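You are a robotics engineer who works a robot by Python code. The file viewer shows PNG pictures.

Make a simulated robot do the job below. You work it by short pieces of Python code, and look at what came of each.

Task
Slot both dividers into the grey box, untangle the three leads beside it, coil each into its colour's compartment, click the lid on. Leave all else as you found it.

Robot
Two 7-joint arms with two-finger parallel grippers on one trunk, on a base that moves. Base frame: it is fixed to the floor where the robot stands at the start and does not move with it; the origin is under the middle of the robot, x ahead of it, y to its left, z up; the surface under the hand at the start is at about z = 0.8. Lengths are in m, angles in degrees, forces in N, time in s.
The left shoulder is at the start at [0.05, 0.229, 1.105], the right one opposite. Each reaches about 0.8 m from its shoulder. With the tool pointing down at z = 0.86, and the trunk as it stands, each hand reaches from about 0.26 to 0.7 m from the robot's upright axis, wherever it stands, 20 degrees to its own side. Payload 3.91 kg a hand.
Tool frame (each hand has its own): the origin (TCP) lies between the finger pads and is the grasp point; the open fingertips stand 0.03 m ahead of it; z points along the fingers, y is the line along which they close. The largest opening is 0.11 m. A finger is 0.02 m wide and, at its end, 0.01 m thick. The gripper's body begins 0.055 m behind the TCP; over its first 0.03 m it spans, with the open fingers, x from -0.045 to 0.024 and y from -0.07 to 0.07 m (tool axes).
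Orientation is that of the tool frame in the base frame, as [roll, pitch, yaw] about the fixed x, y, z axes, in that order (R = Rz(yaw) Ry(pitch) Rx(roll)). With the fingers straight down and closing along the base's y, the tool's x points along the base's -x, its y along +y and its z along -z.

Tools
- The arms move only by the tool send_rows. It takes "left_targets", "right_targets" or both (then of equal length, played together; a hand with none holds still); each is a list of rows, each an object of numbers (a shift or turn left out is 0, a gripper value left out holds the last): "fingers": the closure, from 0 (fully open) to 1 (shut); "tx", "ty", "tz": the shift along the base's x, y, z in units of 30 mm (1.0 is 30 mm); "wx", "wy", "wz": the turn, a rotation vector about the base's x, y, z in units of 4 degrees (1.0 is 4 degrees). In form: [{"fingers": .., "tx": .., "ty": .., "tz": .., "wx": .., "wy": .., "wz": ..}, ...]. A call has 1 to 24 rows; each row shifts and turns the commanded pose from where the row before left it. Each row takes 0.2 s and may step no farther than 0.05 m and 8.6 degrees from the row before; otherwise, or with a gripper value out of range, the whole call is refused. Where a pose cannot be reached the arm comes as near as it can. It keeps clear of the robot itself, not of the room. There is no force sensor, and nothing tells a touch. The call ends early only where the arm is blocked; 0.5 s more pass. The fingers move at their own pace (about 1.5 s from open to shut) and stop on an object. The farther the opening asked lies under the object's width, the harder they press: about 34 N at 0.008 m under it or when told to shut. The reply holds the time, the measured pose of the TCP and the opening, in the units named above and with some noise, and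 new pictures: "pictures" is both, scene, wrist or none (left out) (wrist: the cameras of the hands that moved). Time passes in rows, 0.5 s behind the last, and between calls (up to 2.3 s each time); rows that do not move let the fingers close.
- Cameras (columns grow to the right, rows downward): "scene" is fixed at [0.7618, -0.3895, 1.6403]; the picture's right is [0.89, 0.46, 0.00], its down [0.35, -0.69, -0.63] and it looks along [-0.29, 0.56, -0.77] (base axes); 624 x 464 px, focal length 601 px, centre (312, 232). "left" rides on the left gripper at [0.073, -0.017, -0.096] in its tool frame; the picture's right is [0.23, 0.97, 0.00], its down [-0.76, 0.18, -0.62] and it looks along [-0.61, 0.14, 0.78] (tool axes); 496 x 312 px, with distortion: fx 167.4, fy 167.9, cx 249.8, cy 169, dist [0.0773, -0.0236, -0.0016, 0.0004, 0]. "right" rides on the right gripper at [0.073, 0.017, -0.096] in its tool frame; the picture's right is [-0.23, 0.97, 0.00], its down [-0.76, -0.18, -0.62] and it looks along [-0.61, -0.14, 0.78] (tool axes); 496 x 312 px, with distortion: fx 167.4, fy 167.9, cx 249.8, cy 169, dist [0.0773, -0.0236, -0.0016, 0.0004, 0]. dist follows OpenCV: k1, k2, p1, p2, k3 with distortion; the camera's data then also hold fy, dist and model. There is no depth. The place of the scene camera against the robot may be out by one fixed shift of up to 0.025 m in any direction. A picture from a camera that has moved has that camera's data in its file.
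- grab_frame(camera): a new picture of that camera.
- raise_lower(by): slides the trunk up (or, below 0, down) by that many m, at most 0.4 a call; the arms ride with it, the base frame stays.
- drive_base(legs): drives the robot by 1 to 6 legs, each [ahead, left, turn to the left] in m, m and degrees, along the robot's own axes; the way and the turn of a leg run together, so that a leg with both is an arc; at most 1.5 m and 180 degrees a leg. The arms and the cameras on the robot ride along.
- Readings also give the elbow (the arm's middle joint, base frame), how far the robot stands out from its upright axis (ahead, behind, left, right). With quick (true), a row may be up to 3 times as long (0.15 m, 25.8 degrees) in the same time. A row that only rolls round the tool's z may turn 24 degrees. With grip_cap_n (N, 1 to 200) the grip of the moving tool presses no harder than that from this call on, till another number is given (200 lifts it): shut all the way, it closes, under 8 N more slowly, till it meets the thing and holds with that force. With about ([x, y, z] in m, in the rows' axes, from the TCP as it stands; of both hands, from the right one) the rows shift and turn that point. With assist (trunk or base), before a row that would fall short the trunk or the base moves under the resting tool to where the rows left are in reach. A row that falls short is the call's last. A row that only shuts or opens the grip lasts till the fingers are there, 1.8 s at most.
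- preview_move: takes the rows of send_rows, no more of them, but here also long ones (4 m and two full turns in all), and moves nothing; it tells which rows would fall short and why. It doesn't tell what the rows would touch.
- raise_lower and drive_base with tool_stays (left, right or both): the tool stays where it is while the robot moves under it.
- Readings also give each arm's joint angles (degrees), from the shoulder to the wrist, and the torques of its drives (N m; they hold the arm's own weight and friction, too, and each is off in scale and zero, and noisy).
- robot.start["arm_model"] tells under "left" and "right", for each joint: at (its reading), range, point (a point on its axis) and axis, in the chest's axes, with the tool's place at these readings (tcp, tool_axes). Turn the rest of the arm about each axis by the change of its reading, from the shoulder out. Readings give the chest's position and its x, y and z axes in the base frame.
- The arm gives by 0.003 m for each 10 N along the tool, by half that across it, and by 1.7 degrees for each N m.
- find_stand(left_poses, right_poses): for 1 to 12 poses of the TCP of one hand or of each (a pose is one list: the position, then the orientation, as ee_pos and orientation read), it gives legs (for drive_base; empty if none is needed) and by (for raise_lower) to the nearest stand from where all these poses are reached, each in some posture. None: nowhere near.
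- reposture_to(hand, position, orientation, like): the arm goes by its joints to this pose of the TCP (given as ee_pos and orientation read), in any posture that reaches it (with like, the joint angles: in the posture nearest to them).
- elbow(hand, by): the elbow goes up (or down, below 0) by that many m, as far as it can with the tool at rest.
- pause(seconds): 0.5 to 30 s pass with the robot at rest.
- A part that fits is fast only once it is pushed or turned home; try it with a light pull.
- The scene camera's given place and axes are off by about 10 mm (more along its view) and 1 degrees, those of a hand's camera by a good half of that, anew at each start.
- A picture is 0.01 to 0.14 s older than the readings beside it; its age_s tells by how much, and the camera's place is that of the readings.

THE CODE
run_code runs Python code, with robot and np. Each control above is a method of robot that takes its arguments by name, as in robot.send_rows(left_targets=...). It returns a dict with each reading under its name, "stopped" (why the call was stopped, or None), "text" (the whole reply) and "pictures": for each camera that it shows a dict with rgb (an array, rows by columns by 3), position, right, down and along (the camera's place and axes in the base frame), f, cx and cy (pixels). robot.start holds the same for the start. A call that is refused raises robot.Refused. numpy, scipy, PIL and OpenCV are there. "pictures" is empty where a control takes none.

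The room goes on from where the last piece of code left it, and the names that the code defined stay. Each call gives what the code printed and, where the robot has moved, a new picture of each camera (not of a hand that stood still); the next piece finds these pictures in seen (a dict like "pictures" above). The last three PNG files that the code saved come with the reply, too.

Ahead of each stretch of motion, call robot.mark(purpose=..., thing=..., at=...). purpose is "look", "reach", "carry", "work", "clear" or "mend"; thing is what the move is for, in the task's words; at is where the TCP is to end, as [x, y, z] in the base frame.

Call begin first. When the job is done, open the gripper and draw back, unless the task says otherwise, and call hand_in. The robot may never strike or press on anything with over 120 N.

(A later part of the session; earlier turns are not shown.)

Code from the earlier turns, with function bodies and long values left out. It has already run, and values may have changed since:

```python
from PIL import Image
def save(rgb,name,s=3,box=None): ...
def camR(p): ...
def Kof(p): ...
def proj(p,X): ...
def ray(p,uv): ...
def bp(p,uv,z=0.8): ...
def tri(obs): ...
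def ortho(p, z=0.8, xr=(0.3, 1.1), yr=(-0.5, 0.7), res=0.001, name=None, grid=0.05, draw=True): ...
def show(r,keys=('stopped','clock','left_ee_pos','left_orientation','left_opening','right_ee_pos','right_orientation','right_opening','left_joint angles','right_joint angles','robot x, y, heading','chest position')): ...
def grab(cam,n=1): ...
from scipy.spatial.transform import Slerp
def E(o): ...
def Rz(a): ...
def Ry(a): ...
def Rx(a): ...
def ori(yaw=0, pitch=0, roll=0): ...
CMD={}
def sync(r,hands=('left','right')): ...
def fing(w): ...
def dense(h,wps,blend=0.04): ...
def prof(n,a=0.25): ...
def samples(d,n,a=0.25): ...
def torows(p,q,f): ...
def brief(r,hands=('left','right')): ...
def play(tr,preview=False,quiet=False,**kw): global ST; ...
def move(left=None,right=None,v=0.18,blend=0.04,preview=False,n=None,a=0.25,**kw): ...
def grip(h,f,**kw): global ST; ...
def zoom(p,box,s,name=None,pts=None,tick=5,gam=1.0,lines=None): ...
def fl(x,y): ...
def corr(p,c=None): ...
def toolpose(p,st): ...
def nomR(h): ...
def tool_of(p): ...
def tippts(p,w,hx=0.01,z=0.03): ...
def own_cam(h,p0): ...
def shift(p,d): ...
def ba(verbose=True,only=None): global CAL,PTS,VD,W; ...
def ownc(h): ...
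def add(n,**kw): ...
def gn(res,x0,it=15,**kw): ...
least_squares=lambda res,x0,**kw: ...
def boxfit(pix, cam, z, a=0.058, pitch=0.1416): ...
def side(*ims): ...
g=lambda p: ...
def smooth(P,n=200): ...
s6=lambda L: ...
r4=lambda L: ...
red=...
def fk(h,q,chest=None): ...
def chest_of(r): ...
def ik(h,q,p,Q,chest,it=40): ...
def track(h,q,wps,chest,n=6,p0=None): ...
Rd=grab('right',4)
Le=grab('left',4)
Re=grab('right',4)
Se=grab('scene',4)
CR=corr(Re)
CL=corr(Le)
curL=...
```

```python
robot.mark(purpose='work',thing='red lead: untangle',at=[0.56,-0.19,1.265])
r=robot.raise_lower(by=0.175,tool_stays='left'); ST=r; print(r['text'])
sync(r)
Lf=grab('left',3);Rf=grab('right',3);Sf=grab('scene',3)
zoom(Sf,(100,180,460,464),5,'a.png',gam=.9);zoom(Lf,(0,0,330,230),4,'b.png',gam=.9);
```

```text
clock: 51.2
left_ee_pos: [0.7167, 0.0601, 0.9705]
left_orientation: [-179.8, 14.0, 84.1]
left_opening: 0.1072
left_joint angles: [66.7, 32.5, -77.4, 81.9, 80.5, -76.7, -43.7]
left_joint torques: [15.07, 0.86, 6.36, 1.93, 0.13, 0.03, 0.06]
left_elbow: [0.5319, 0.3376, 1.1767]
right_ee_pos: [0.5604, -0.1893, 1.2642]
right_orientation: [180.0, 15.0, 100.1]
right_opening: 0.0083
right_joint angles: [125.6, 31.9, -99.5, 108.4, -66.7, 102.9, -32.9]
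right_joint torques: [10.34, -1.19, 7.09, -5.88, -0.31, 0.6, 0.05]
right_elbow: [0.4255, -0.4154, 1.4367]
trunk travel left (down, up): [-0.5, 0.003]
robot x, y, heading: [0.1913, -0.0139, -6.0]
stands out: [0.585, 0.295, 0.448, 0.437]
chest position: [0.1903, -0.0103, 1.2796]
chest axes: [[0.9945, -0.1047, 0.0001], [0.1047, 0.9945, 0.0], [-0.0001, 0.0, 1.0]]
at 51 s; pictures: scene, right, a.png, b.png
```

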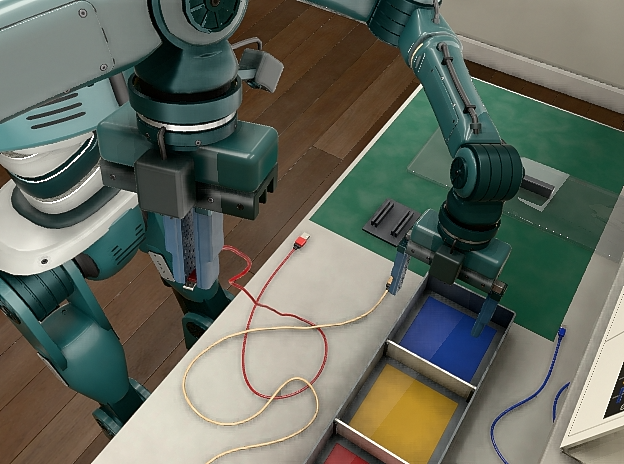

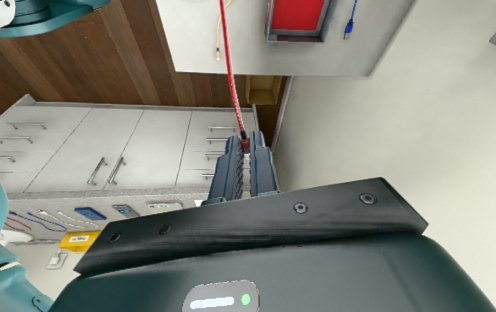

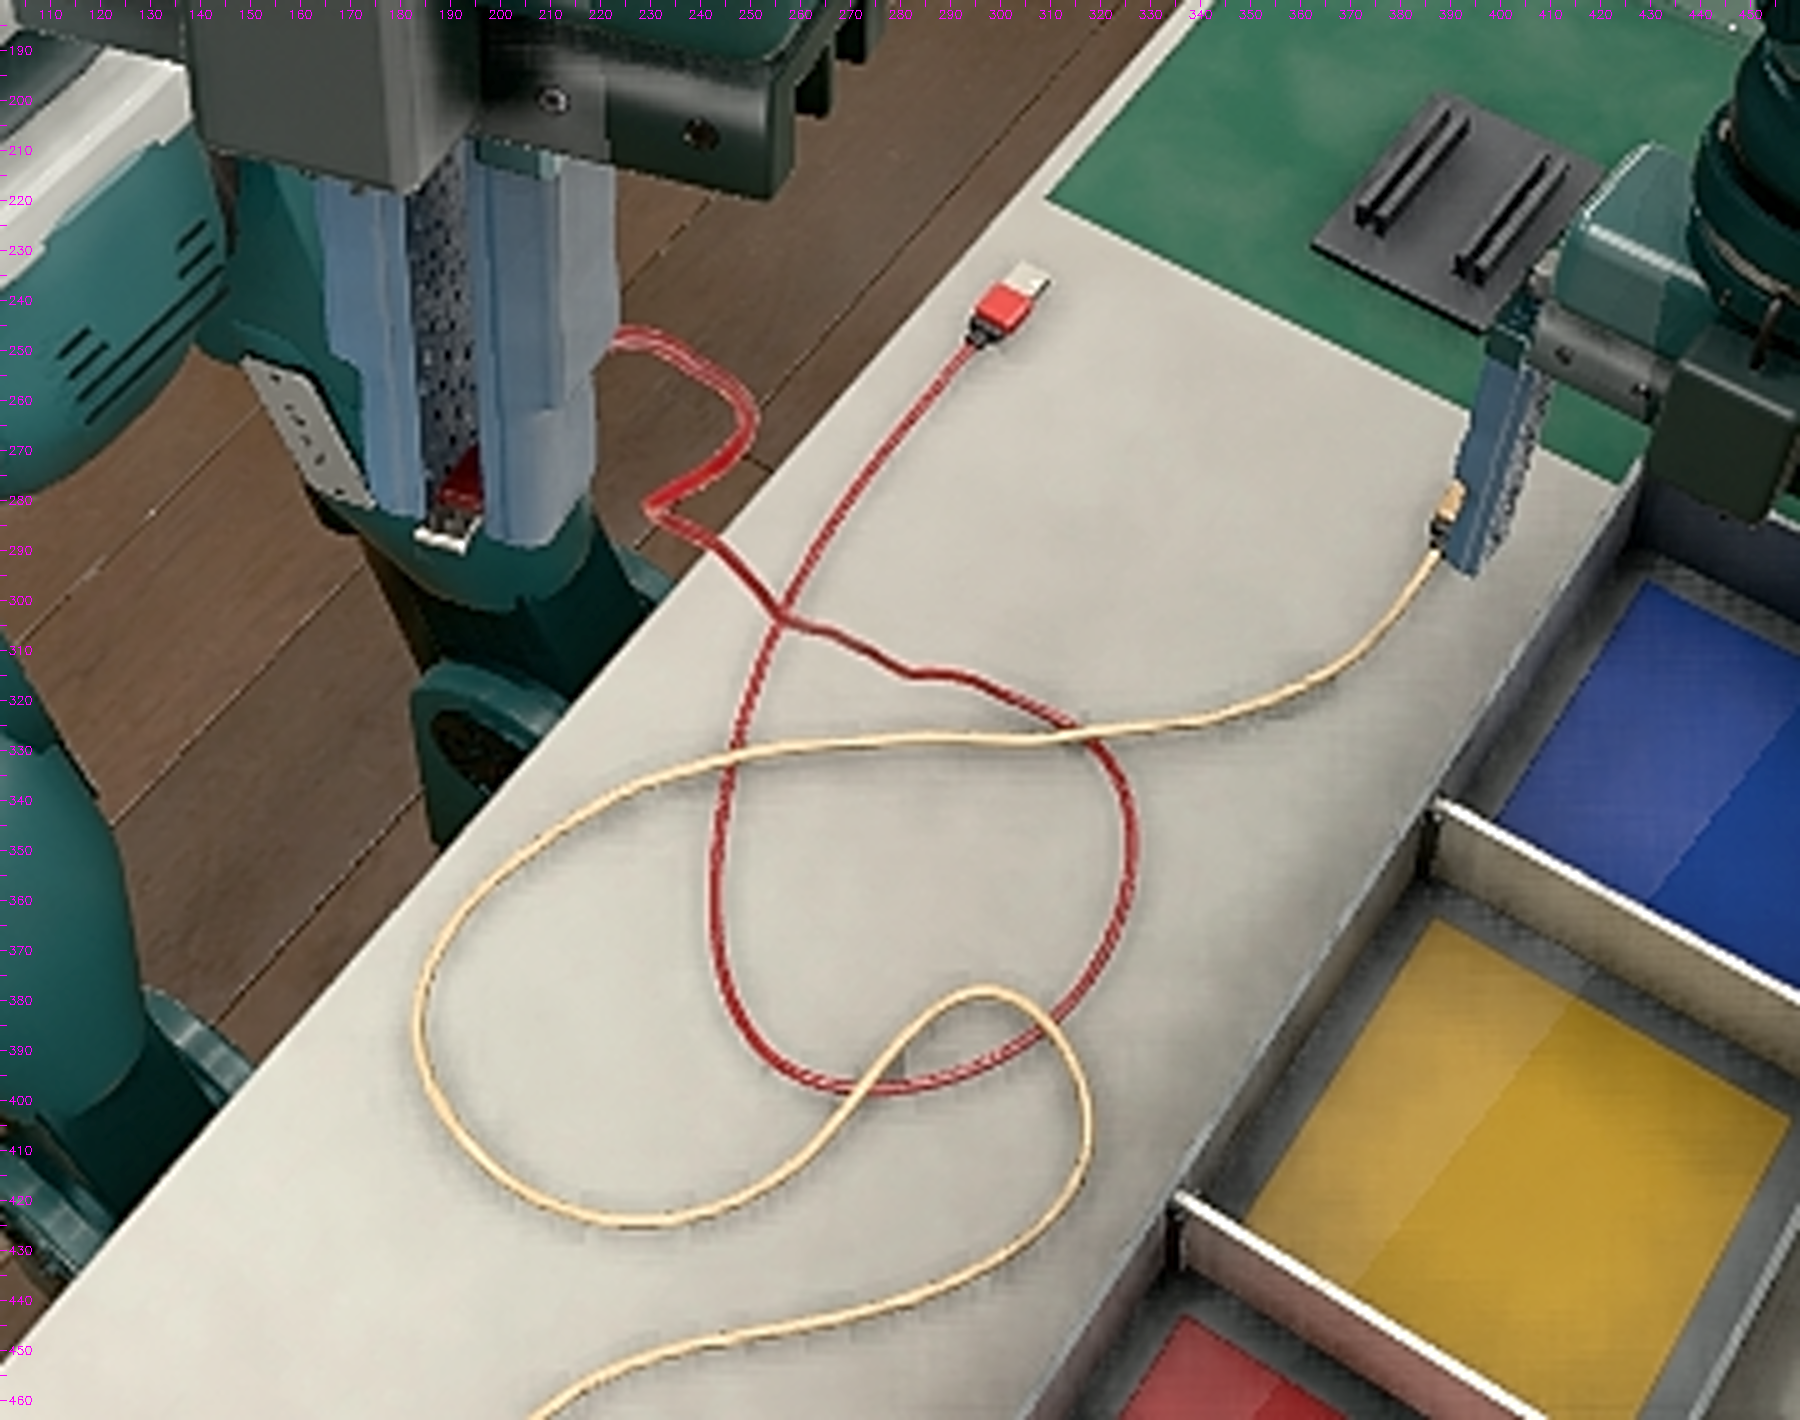

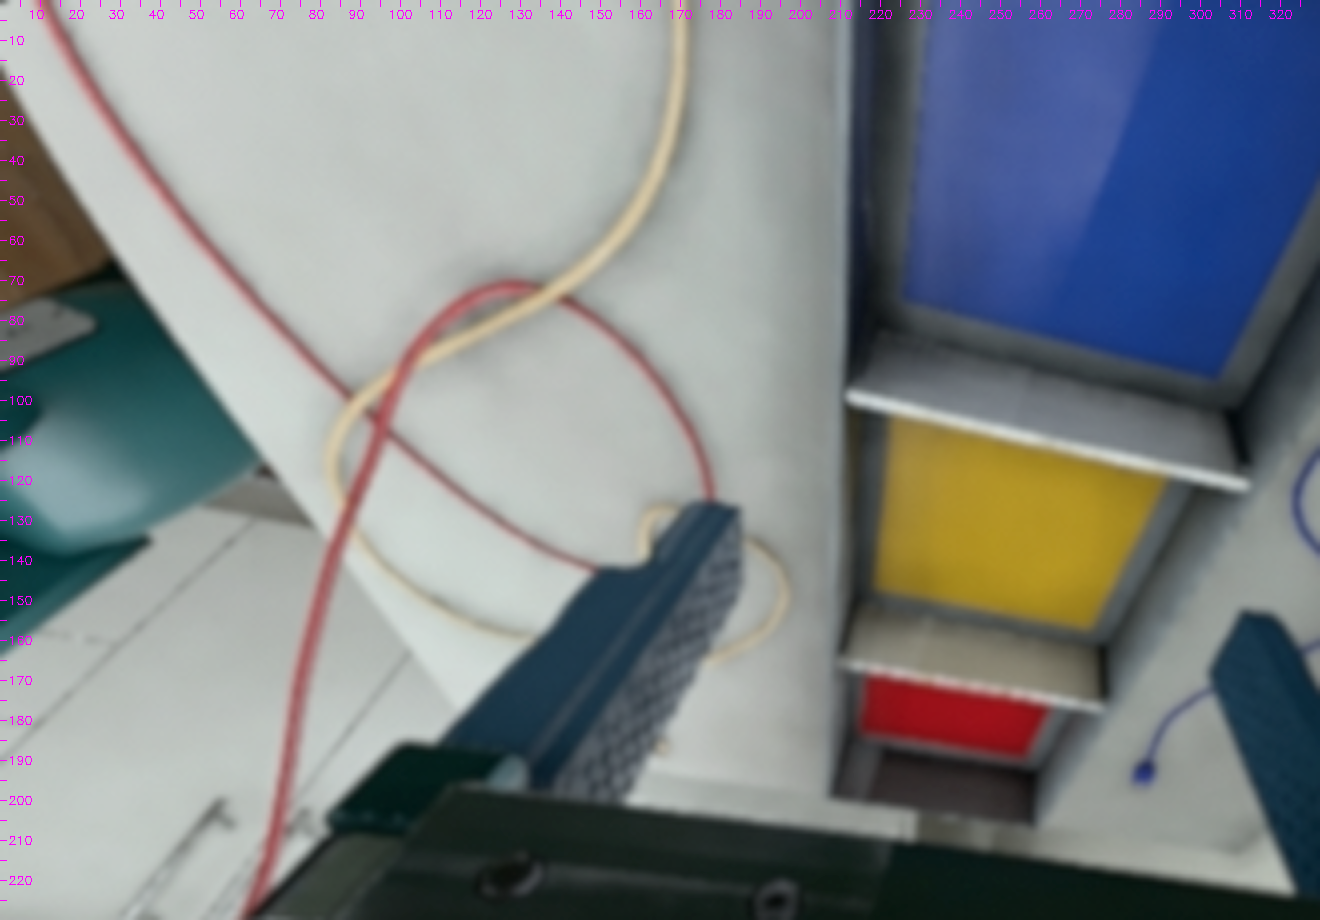

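```python
path=[([0.57,-0.14,1.42],ori(-45,50)),([0.58,-0.12,1.56],ori(-25,85))]
move(right=path+[([0.59,-0.14,1.75],ori(-10,115)),([0.60,-0.17,1.92],ori(0,138))],preview=True)
robot.mark(purpose='work',thing='red lead: untangle',at=[0.58,-0.12,1.56])
move(right=path,v=0.14)
Lf=grab('left',2);Sf=grab('scene',2)
zoom(Sf,(100,100,460,464),4,'a.png',gam=.9);zoom(Lf,(0,0,330,230),4,'b.png',gam=.9);
```

```text
33 rows: every row is in reach
t 57.0 stopped None
right [0.5806, -0.1204, 1.5637] [-179.6, 85.1, 155.4] open 0.0083 err mm [ 0.6 -0.4  3.7] deg [-0.1 -0.1  0. ]
   J [161.2, 16.8, -101.9, 103.5, -106.7, 96.9, -88.6] T [6.0, 1.87, 3.24, -9.36, -1.53, 0.19, 0.05] elb [0.31, -0.3243, 1.5634]
at 59 s; pictures: scene, right, a.png, b.png
```

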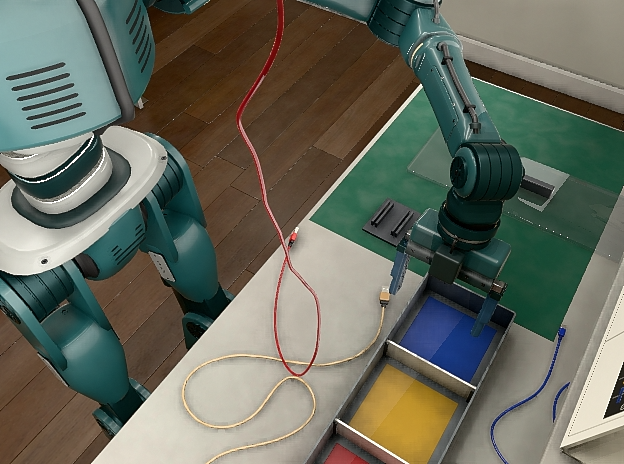

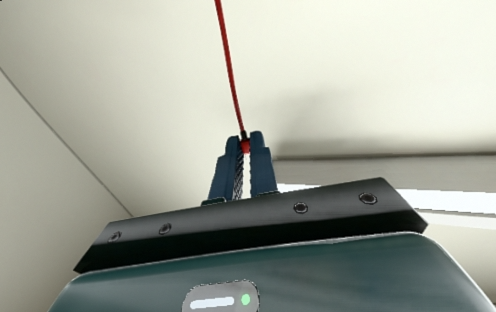

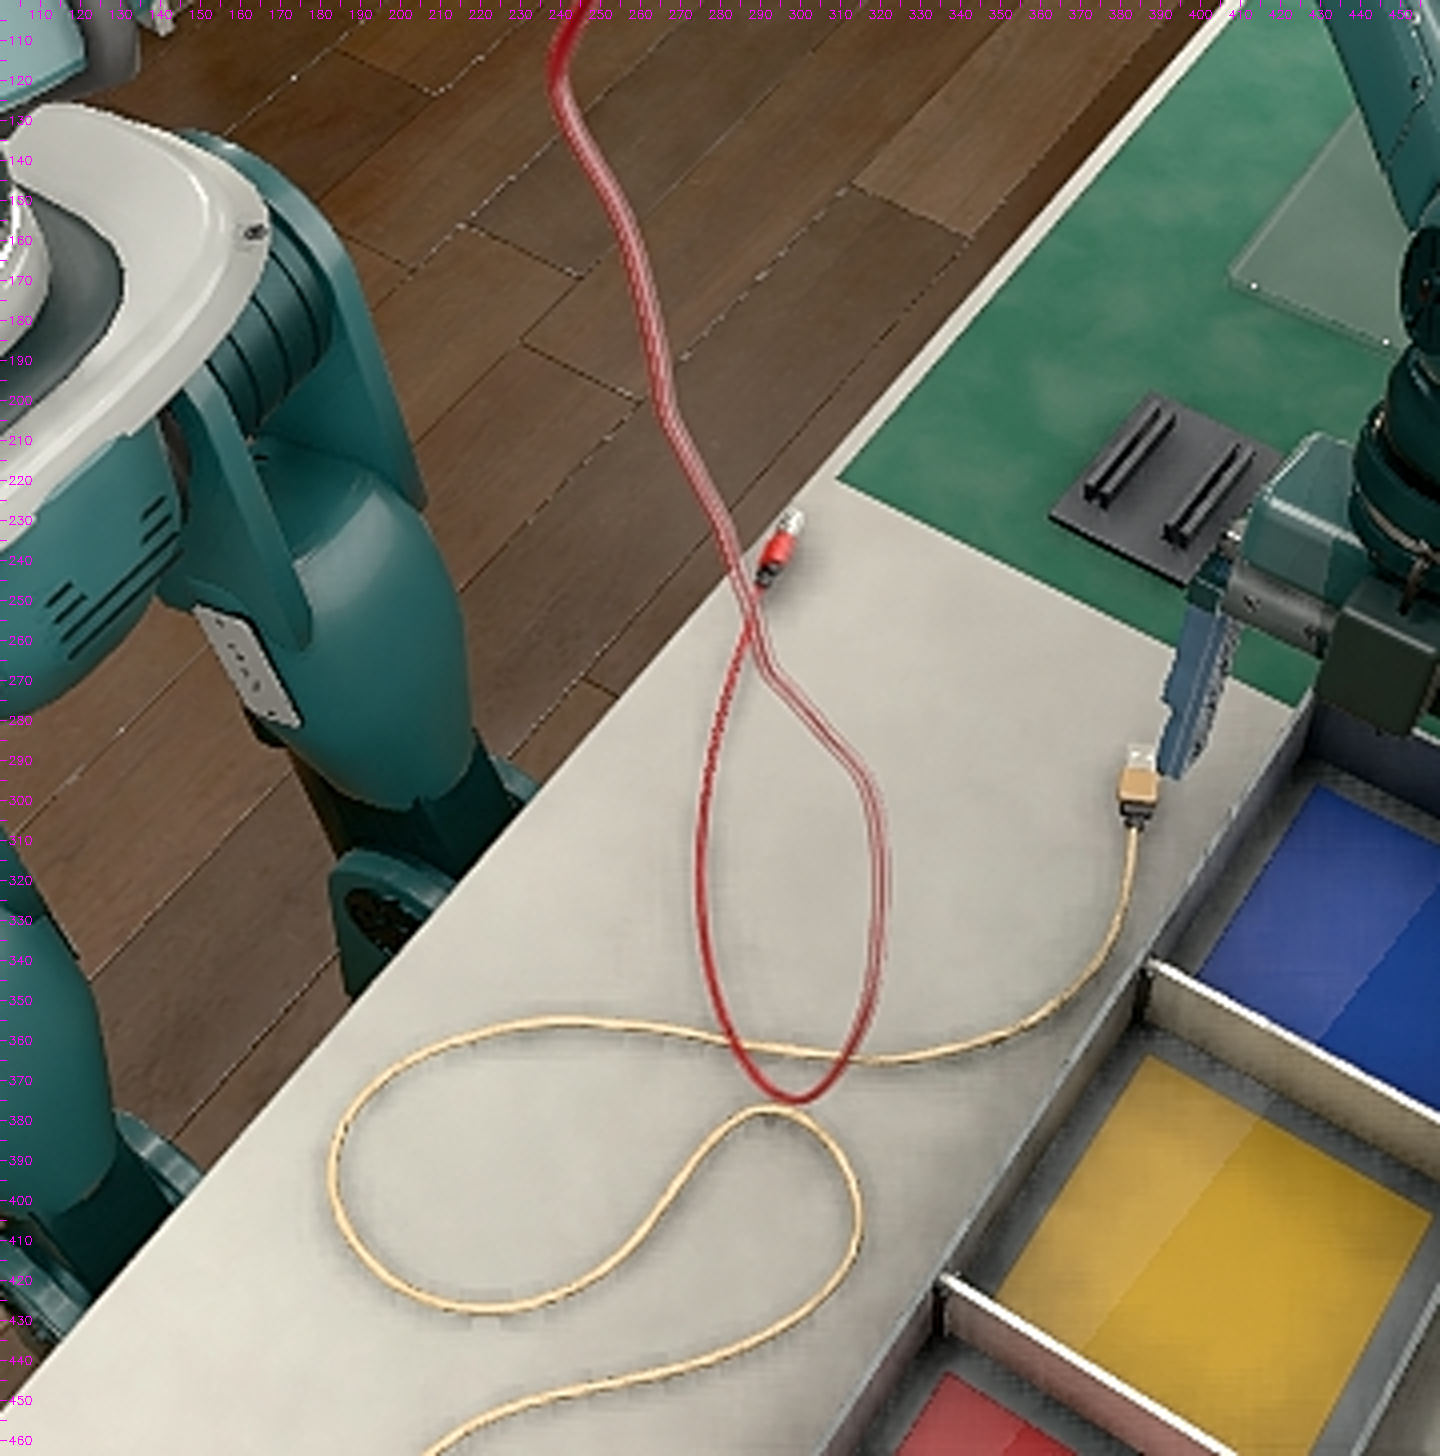

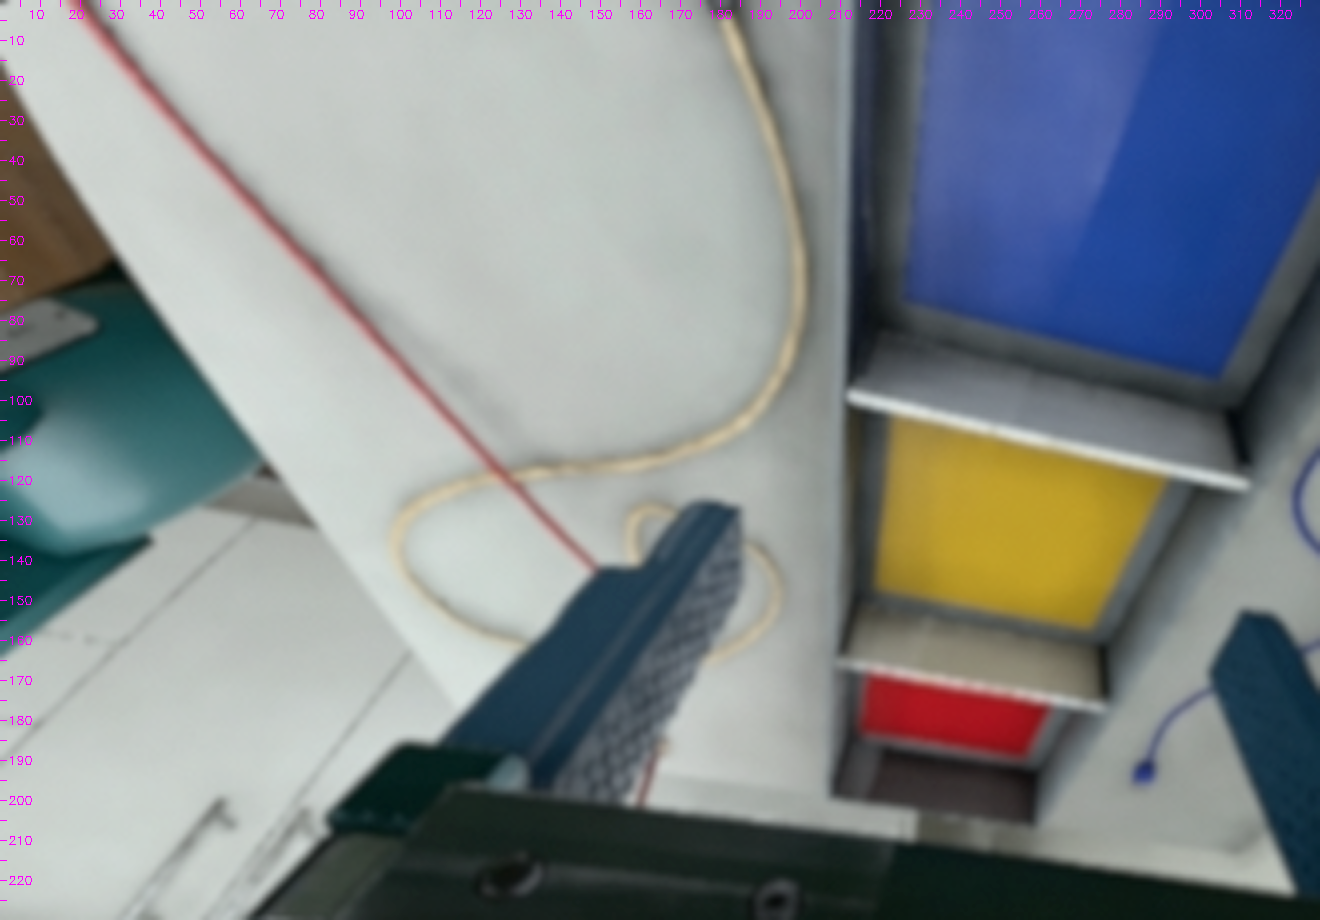

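```python
Rg=grab('right',1); CG=corr(Rg)
zoom(Rg,(0,0,496,260),4,'a.png')
print(CG['position'])
for uv in [(280,156),(490,154),(280,185),(490,190),(490,213),(380,158)]:
    d=ray(CG,uv)[0]; n=np.array([0.9945,-0.1045,0]); 
    print(uv,d.round(3),[ (CG['position']+d*((D-n@CG['position'])/(n@d))).round(3).tolist() for D in (1.02,0.9)])
```

```text
[ 0.49366125 -0.06100807  1.50128737]
(280, 156) [ 0.807 -0.314  0.5  ] [[0.999, -0.257, 1.814], [0.883, -0.212, 1.743]]
(490, 154) [0.783 0.421 0.458] [[1.051, 0.238, 1.827], [0.923, 0.169, 1.752]]
(280, 185) [ 0.709 -0.302  0.637] [[0.997, -0.275, 1.954], [0.881, -0.226, 1.85]]
(490, 190) [0.713 0.428 0.555] [[1.055, 0.276, 1.938], [0.926, 0.198, 1.837]]
(490, 213) [0.664 0.43  0.612] [[1.058, 0.305, 2.022], [0.928, 0.221, 1.902]]
(380, 158) [0.842 0.146 0.52 ] [[1.029, 0.032, 1.832], [0.906, 0.01, 1.756]]
at 60 s; pictures: a.png
```

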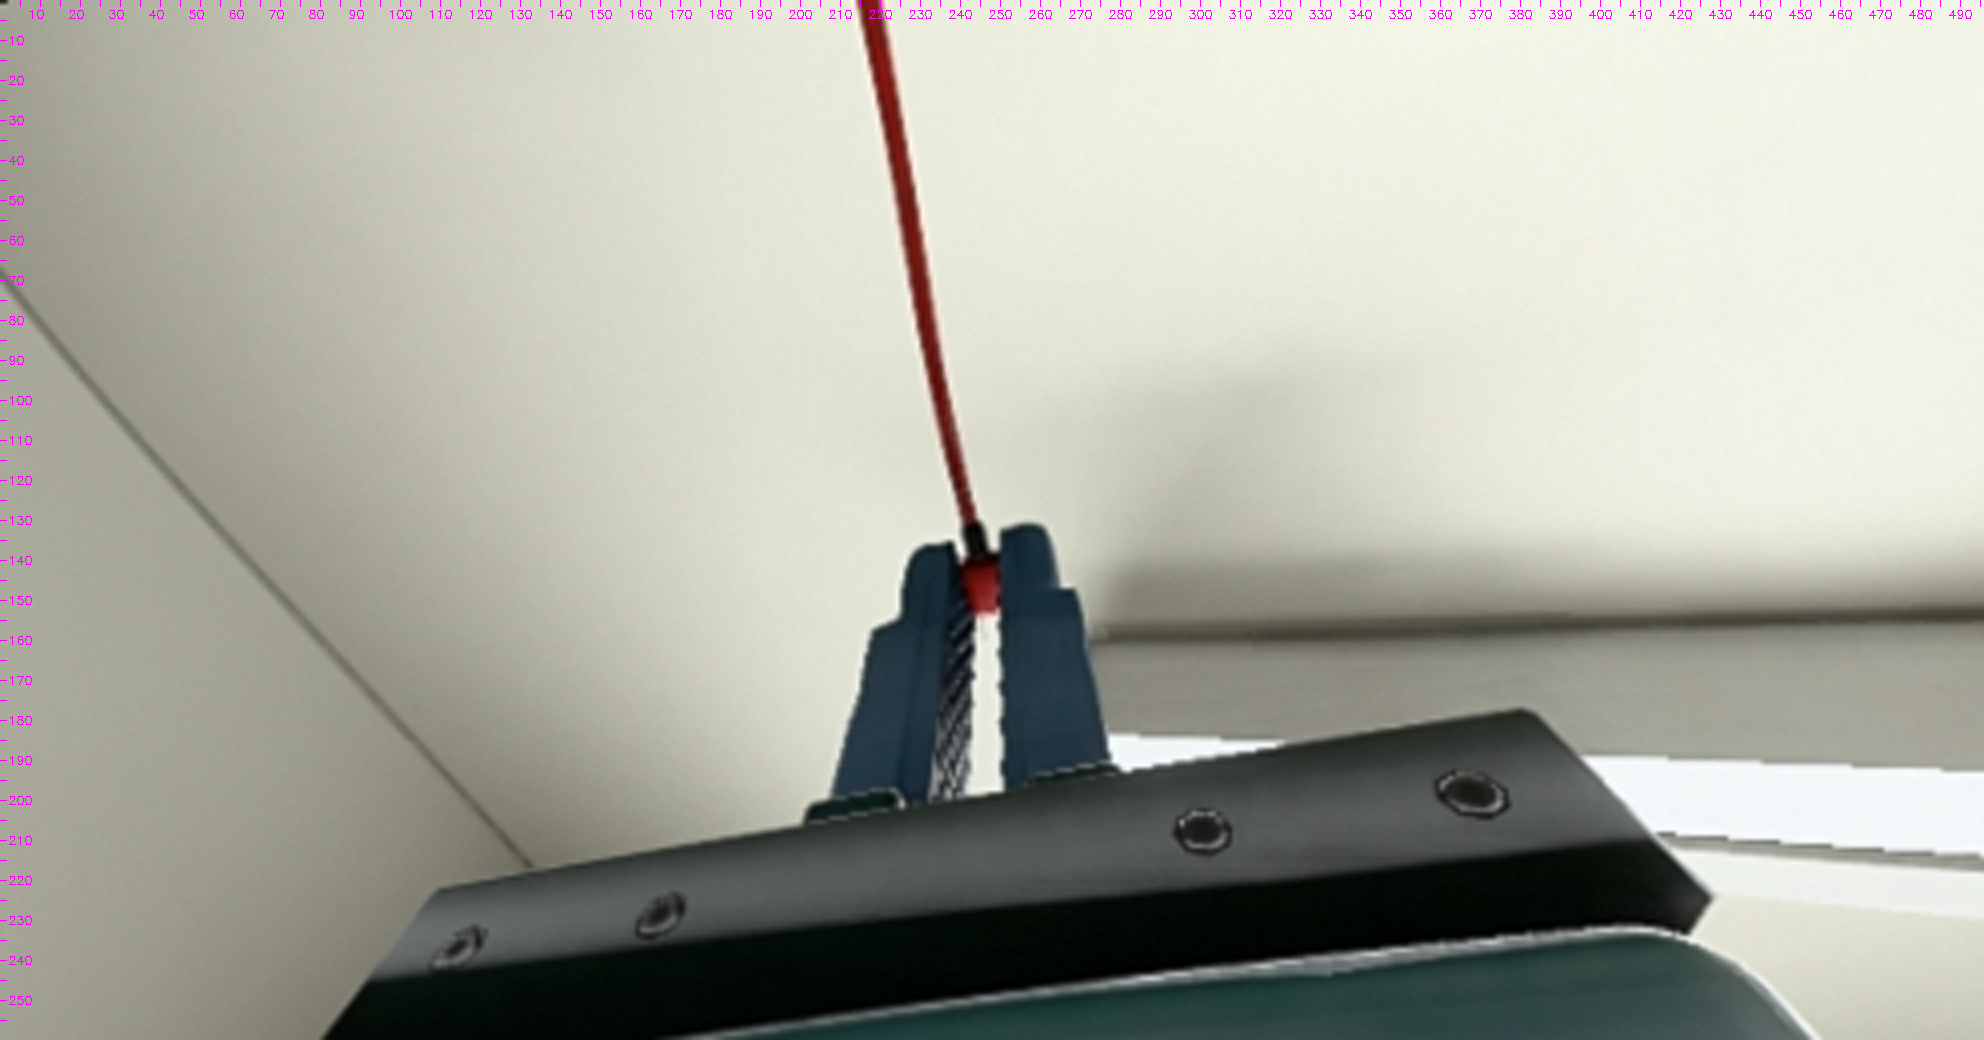

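```python
robot.mark(purpose='carry',thing='red lead',at=[0.60,-0.12,1.85])
move(right=[([0.59,-0.11,1.72],ori(-12,112)),([0.60,-0.12,1.85],ori(-5,128))],v=0.11)
Lf=grab('left',1);Sf=grab('scene',1)
zoom(Sf,(100,0,460,464),3,'a.png',gam=.9);zoom(Lf,(0,0,330,230),4,'b.png',gam=.9);
```

```text
t 64.5 stopped None
right [0.5995, -0.1193, 1.8513] [-0.1, 52.1, -5.1] open 0.0083 err mm [-0.5  0.7  1.3] deg [-0.1  0.1 -0. ]
   J [155.2, 15.5, -91.4, 67.4, -146.6, 55.3, -108.1] T [7.93, 0.6, 3.38, -6.99, -1.09, -0.22, 0.05] elb [0.3383, -0.3181, 1.5548]
at 65 s; pictures: scene, right, a.png, b.png
```

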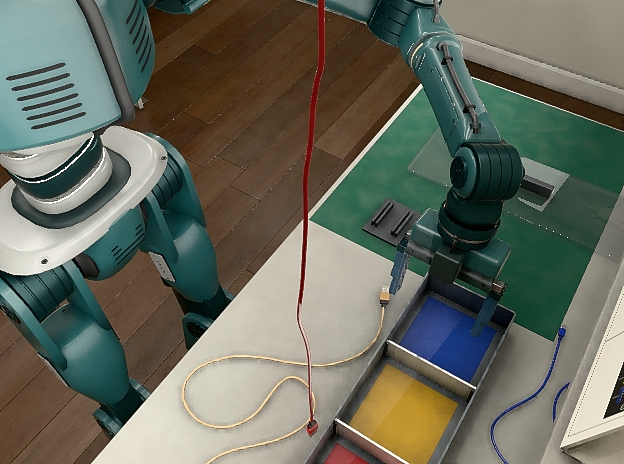

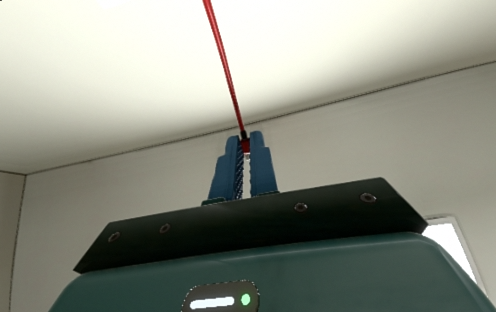

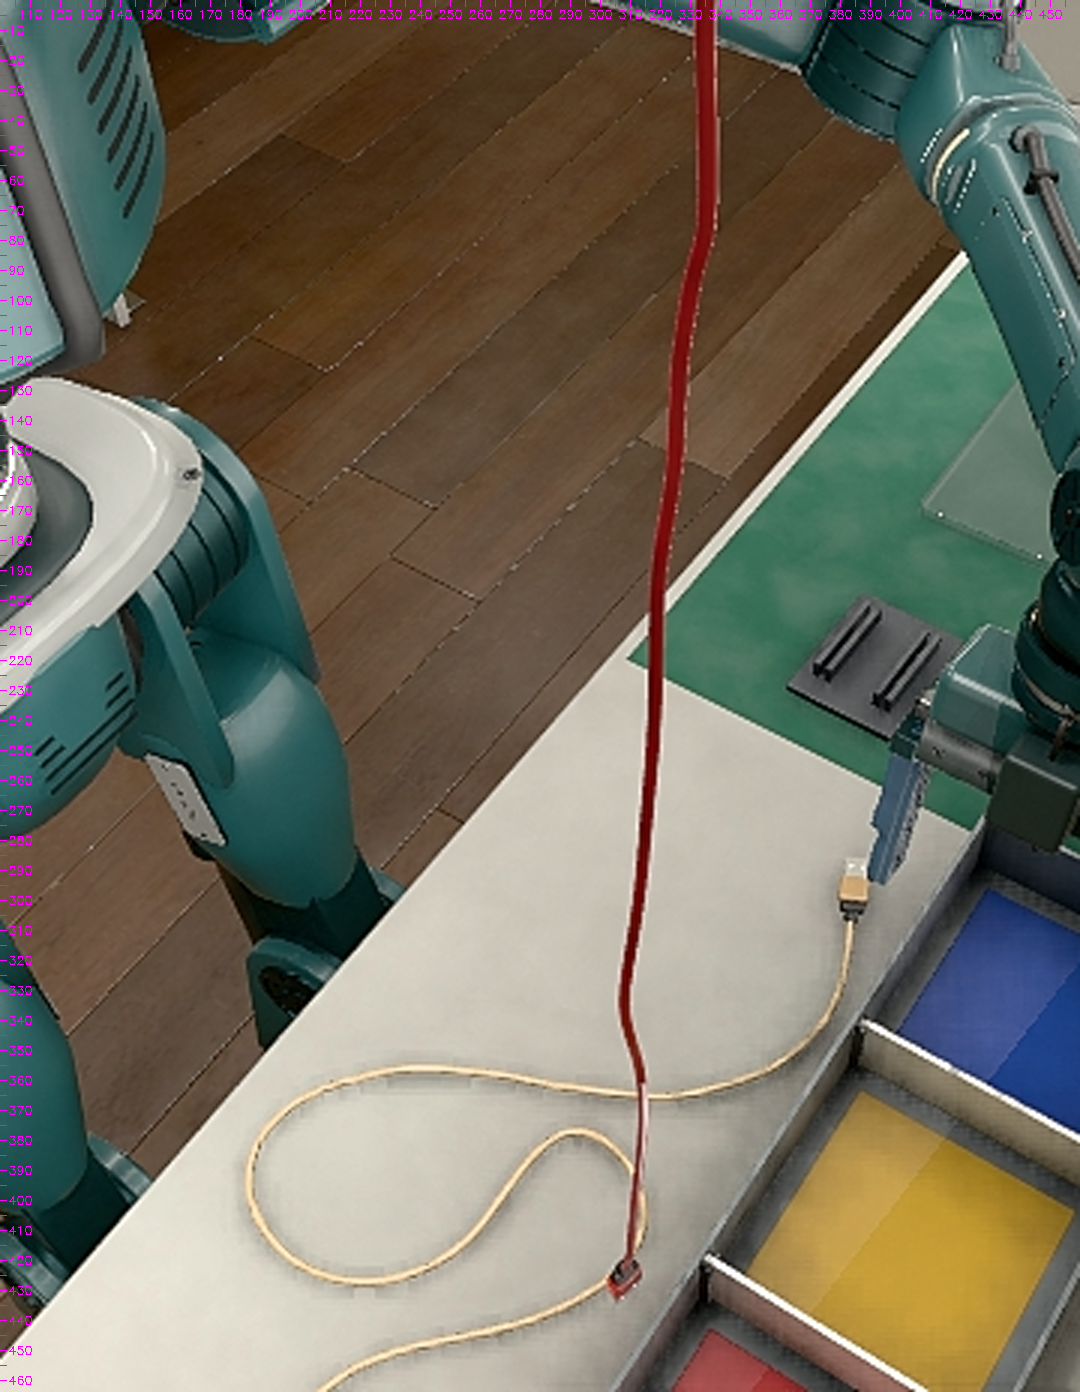

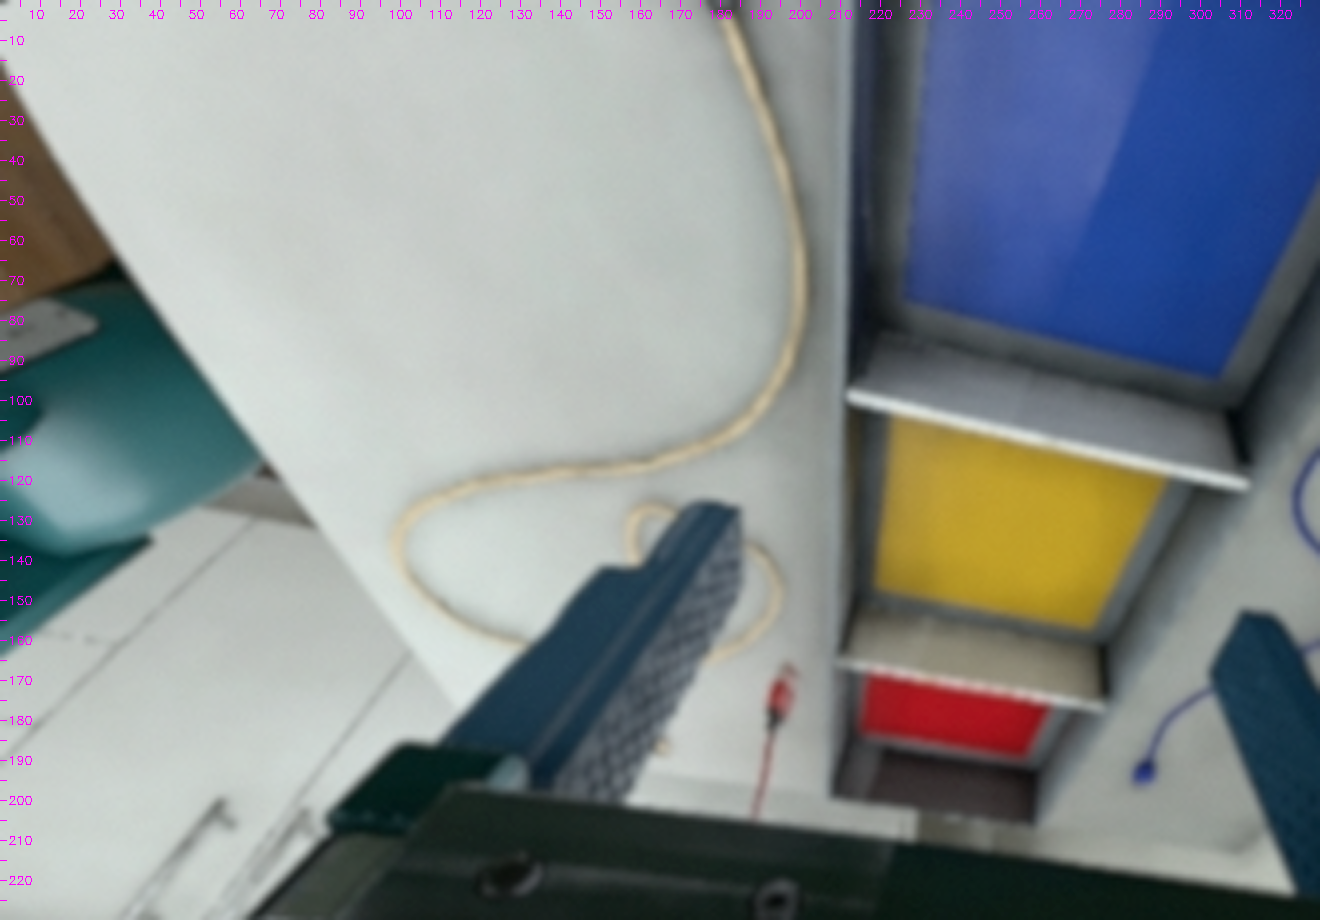

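```python
FR=[(grab('scene'),grab('left')) for i in range(6)]
top=side(*[zoom(s,(280,340,345,460),4) for s,l in FR]); bot=side(*[zoom(l,(165,140,230,215),4) for s,l in FR])
Image.fromarray(np.vstack([top,bot])).save('a.png')
print(tri([(W['S'],(100+620/3,1295/3)),(corr(Lf),(790/4,668/4))]),tri([(W['S'],(100+624/3,1277/3)),(corr(Lf),(780/4,695/4))]))
```

```text
(array([ 0.62109303, -0.13081696,  0.82980797]), [0.0005, 0.0005]) (array([ 0.62161931, -0.12905195,  0.8486143 ]), [0.0013, 0.0013])
at 67 s; pictures: a.png
```

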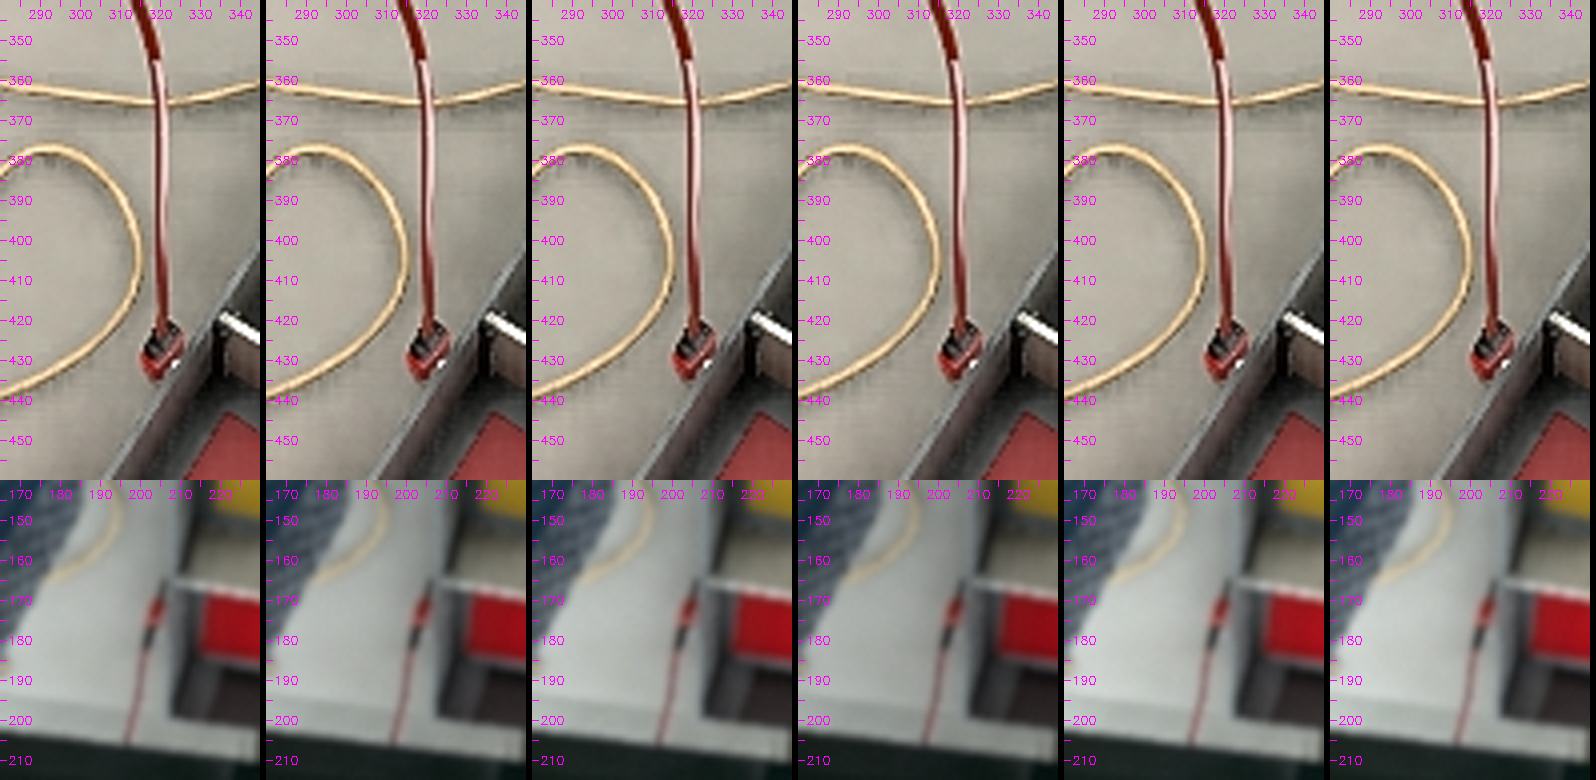

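```python
import time
def cr(a,b): return np.stack([a[...,1]*b[...,2]-a[...,2]*b[...,1],a[...,2]*b[...,0]-a[...,0]*b[...,2],a[...,0]*b[...,1]-a[...,1]*b[...,0]],-1)
def dt_(a,b): return np.einsum('...i,...i->...',a,b)
BC=np.array([0.7267,-0.0400,0]); BR=Rz(-6).as_matrix()
class Rod:
    # unit: weight per length = 1. node 0,1 = held plug. B rods at once.
    def __init__(s,X,EI,MY,GJ=0.7,plug=0.2,KS=0.,mu=0.6):
        s.EI=np.array(EI,float); B=len(s.EI); o=np.ones(B); s.MY=o*MY; s.GJ=o*GJ; s.KS=o*KS; s.mu=o*mu
        s.x=np.repeat(X[None],B,0).copy(); s.v=0*s.x; s.l=np.linalg.norm(np.diff(X,axis=0),axis=1); s.N=len(s.l); s.h=s.l.mean()
        s.w=np.ones((B,s.N+1))*s.h; s.w[:,-2:]+=(o*plug)[:,None]/2; s.m=s.w/9.81
        s.t=np.diff(s.x,axis=1)/s.l[:,None]; d=np.array([0,0,1.])-s.t*s.t[...,2:]; s.d=d/np.linalg.norm(d,axis=-1,keepdims=True)
        s.om=np.zeros((B,s.N)); s.O0=s.darb()[0]; s.anc=np.zeros((B,s.N+1,3)); s.lam=np.zeros((B,s.N))
    def darb(s):
        F=np.stack([s.d,cr(s.t,s.d),s.t],-2); Q=F[:,:-1]@F[:,1:].swapaxes(-1,-2)
        a=.5*np.stack([Q[...,2,1]-Q[...,1,2],Q[...,0,2]-Q[...,2,0],Q[...,1,0]-Q[...,0,1]],-1)
        c=np.clip((Q[...,0,0]+Q[...,1,1]+Q[...,2,2]-1)/2,-.99,1); return a*(3/(2+c))[...,None],F
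    def step(s,p0,t0,d0,dt,walls=True):
        O,F=s.darb(); K=(s.EI/s.h)[:,None,None]*np.stack([1+0*s.GJ,1+0*s.GJ,s.GJ],-1)[:,None]
        M=K*(O-s.O0); n=np.linalg.norm(M,axis=-1,keepdims=True); M=M*np.minimum(1,s.MY[:,None,None]/(n+1e-12)); s.O0=O-M/K
        M=M+K*s.KS[:,None,None]*O
        if hasattr(s,'Op'): M=M+K*(O-s.Op)*0.35
        s.Op=O
        Mw=np.einsum('bni,bnij->bnj',M,F[:,:-1]); T=np.zeros_like(s.t); T[:,:-1]+=Mw; T[:,1:]-=Mw
        f=cr(T,s.t)/s.l[:,None]; Fn=np.zeros_like(s.x); Fn[:,1:]+=f; Fn[:,:-1]-=f; Fn[...,2]-=s.w
        tw=dt_(T,s.t); I=s.h/9.81*0.008**2*2
        s.om+=dt*tw/I; s.om*=1-20*dt
        low=s.x[:,1:,2]<0.8065; fr=np.where(low,0.002*s.h*s.mu[:,None],0); fr[:,-1]=np.where(low[:,-1],s.w[:,-1]*2*0.007,0)
        s.om=np.sign(s.om)*np.maximum(0,abs(s.om)-dt*fr/I)
        s.v+=dt*Fn/s.m[...,None]; s.v*=1-1.5*dt
        # contacts, as velocity impulses
        loc=(s.x-BC)@BR; inb=(abs(loc[...,0])<0.072)&(abs(loc[...,1])<0.214)&walls
        pen=np.where(inb,0.8045,0.800)-s.x[...,2]; nrm=np.zeros_like(s.x); nrm[...,2]=1
        kc=s.m/dt**2*0.12; Fc=np.maximum(0,pen)[...,None]*nrm*kc[...,None]
        if walls:
            mid=np.concatenate([loc,(loc[:,1:]*2+loc[:,:-1])/3,(loc[:,1:]+2*loc[:,:-1])/3],1); Fw=np.zeros_like(mid)
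            dz=np.maximum(0,mid[...,2]-0.843)
            du=mid[...,0]-np.sign(mid[...,0])*0.0735; dv=mid[...,1]-np.clip(np.round(mid[...,1]/0.1416-.5),-2,1)*0.1416-0.0708
            for ax,dd,ok in ((0,du,abs(mid[...,1])<0.215),(1,dv,abs(mid[...,0])<0.075)):
                r=np.sqrt(dd*dd+dz*dz)+1e-9; p=np.maximum(0,0.0055-r)*ok/r; Fw[...,ax]+=p*dd; Fw[...,2]+=p*dz
            N=s.N; A=Fw[:,:N+1].copy(); a=Fw[:,N+1:2*N+1]; b=Fw[:,2*N+1:]; A[:,1:]+=(2*a+b)/3; A[:,:-1]+=(a+2*b)/3
            Fc=Fc+(A@BR.T)*kc[...,None]
        fn=np.linalg.norm(Fc,axis=-1,keepdims=True); nn=Fc/(fn+1e-12); vn=dt_(s.v,nn)[...,None]
        s.v+=dt*Fc/s.m[...,None]-0.3*vn*nn
        vt=s.v-dt_(s.v,nn)[...,None]*nn; s.anc=s.anc-dt_(s.anc,nn)[...,None]*nn+vt*dt; ft=-(s.anc+vt*dt*2)*kc[...,None]; a=np.linalg.norm(ft,axis=-1,keepdims=True); sc=np.minimum(1,s.mu[:,None,None]*fn/(a+1e-12)); s.anc*=sc; s.v+=dt*ft*sc/s.m[...,None]
        y=s.x+dt*s.v; y[:,0]=p0; y[:,1]=p0+t0*s.l[0]; wi=1/s.m; wi[:,:2]=0
        e=np.diff(y,axis=1); C=(np.linalg.norm(e,axis=-1)-s.l)[:,1:]; t=s.t[:,1:]
        ab=np.zeros((3,)+C.shape); ab[1]=wi[:,1:-1]+wi[:,2:]; off=-wi[:,2:-1]*dt_(t[:,1:],t[:,:-1]); ab[0,:,1:]=off; ab[2,:,:-1]=off
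        lam=solve_banded((1,1),ab.reshape(3,-1),C.ravel(),check_finite=False).reshape(C.shape)[...,None]*t
        y[:,1:-1]+=lam*wi[:,1:-1,None]; y[:,2:]-=lam*wi[:,2:,None]
        s.v=(y-s.x)/dt; s.x=y; e=np.diff(y,axis=1); tn=e/np.linalg.norm(e,axis=-1,keepdims=True)
        d=s.d-(dt_(s.d,tn)/(1+dt_(s.t,tn)))[...,None]*(s.t+tn); d=d+cr(tn,d)*(s.om*dt)[...,None]; d[:,0]=d0; d-=tn*dt_(d,tn)[...,None]
        s.d=d/np.linalg.norm(d,axis=-1,keepdims=True); s.t=tn
    def run(s,P,Q,T,dt=0.001,walls=True,sg=1):
        # P: (n,3) or (n,B,3) TCP samples, Q rotations, over T seconds
        n=int(T/dt); u=np.linspace(0,len(P)-1,n+1)[1:]; R=Slerp(np.arange(len(P)),Q)(u).as_matrix(); i=np.minimum(u.astype(int),len(P)-2)
        for k in range(n):
            p=P[i[k]]+(u[k]-i[k])*(P[i[k]+1]-P[i[k]]); s.step(p+R[k]@[-0.012*sg,0,0.0275],sg*R[k][:,0],-R[k][:,2],dt,walls)
from scipy.linalg import solve_banded
def resamp(P,N):
    Q,L=smooth(P,2000); s=np.r_[0,np.cumsum(np.linalg.norm(np.diff(Q,axis=0),axis=1))]; u=np.linspace(0,L,N+1)
    return np.c_[[np.interp(u,s,Q[:,k]) for k in range(Q.shape[1])]].T
X0=np.c_[resamp(red[::-1,:2],36),np.full(37,0.8)]
PAR=[(ei,my,ks) for ei in (3e-4,6e-4,1.2e-3,2.4e-3) for my,ks in ((0.003,0),(0.007,0),(0.015,0),(1,0))]
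rod=Rod(X0,[p[0] for p in PAR],np.array([p[1] for p in PAR]))
CMD['sim']=[np.array([0.5797,-0.2875,0.8275]),ori(-110),1]
STG=[([([0.578,-0.283,0.88],),([0.56,-0.19,1.09],ori(-80,15))],2.5),([([0.56,-0.189,1.264],)],1.5),([([0.57,-0.14,1.42],ori(-45,50)),([0.58,-0.12,1.563],ori(-25,85))],3),([([0.59,-0.11,1.72],ori(-12,112)),([0.60,-0.12,1.851],ori(-5,128))],3)]
SN=[];t0=time.time()
for wp,T in STG:
    p,q,f=samples(dense('sim',wp),20); rod.run(p,q,T,walls=False); rod.run(p[[-1,-1]],q[[-1,-1]],1.0,walls=False); CMD['sim']=[p[-1],q[20],1]; SN.append(rod.x.copy()); print(time.time()-t0)
OB=[[(CR,[(243,130),(230,85),(217,43),(205,15),(194,0),(173,0),(166,24),(157.5,40.7),(147.5,24),(143.5,0)]),(W['S'],[(187.5,369),(203,362)]),(CL,[(x/5,y/5) for x,y in [(560,341),(470,385),(428,480),(432,560),(465,670),(500,780),(497,880),(488,940)]])],
[(W['S'],[(100+x/5,180+y/5) for x,y in [(615,342),(650,335),(720,372),(752,420),(720,468),(652,510),(715,545),(780,618),(835,632),(905,672),(965,678)]]),(CL,r4([(510,285),(440,325),(395,395),(350,505),(310,640),(290,760),(270,860),(247,915)]))],
[(W['S'],[(281,0),(279,40),(265,72),(240,110),(240,125),(257,160),(266,203),(281,232),(292,268),(316,293),(321,325),(315,355),(299,375),(283,358),(275,320),(280,283),(288,257),(295,237)]),(CL,r4([(85,5),(300,248),(500,470),(595,570),(655,760)]))],
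[(W['S'],[(335,0),(335,75),(328,110),(320,190),(316,260),(308,335),(314,360),(310,420)]),(CL,r4([(780,695),(757,815)]))]]
def score(X,ob):
    Xd=np.c_[[np.interp(np.linspace(0,len(X)-1,400),np.arange(len(X)),X[:,k]) for k in range(3)]].T; e=[]
    for cam,uv in ob:
        for d in ray(cam,uv): r=Xd-cam['position']; e.append(np.linalg.norm(r-np.outer(r@d,d),axis=1).min())
    return np.sqrt(np.mean(np.square(e)))*1000
for b,p in enumerate(PAR): print(p,[round(score(SN[k][b],OB[k])) for k in range(4)],SN[3][b,-1].round(3))
```

```text
5.714336156845093
10.08223009109497
17.444543600082397
24.884575366973877
(0.0003, 0.003, 0) [42, 42, 17, 14] [ 0.612 -0.089  0.828]
(0.0003, 0.007, 0) [40, 39, 26, 10] [ 0.612 -0.096  0.841]
(0.0003, 0.015, 0) [46, 44, 19, 11] [ 0.619 -0.091  0.821]
(0.0003, 1, 0) [42, 33, 38, 21] [ 0.64  -0.13   0.899]
(0.0006, 0.003, 0) [38, 42, 21, 15] [ 0.608 -0.081  0.822]
(0.0006, 0.007, 0) [41, 34, 29, 15] [ 0.613 -0.084  0.83 ]
(0.0006, 0.015, 0) [31, 29, 18, 14] [ 0.62  -0.087  0.84 ]
(0.0006, 1, 0) [23, 23, 69, 28] [ 0.598 -0.107  0.925]
(0.0012, 0.003, 0) [36, 39, 20, 14] [ 0.61  -0.082  0.824]
(0.0012, 0.007, 0) [37, 31, 17, 15] [ 0.612 -0.08   0.829]
(0.0012, 0.015, 0) [33, 20, 50, 18] [ 0.622 -0.077  0.83 ]
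(0.0012, 1, 0) [46, 34, 49, 61] [ 0.713 -0.064  0.933]
(0.0024, 0.003, 0) [36, 42, 19, 12] [ 0.608 -0.087  0.823]
(0.0024, 0.007, 0) [22, 26, 18, 15] [ 0.61  -0.08   0.831]
(0.0024, 0.015, 0) [25, 13, 13, 16] [ 0.622 -0.113  0.839]
(0.0024, 1, 0) [6, 17, 37, 25] [ 0.659 -0.074  0.865]
at 67 s; pictures: none, as the robot has not moved
```

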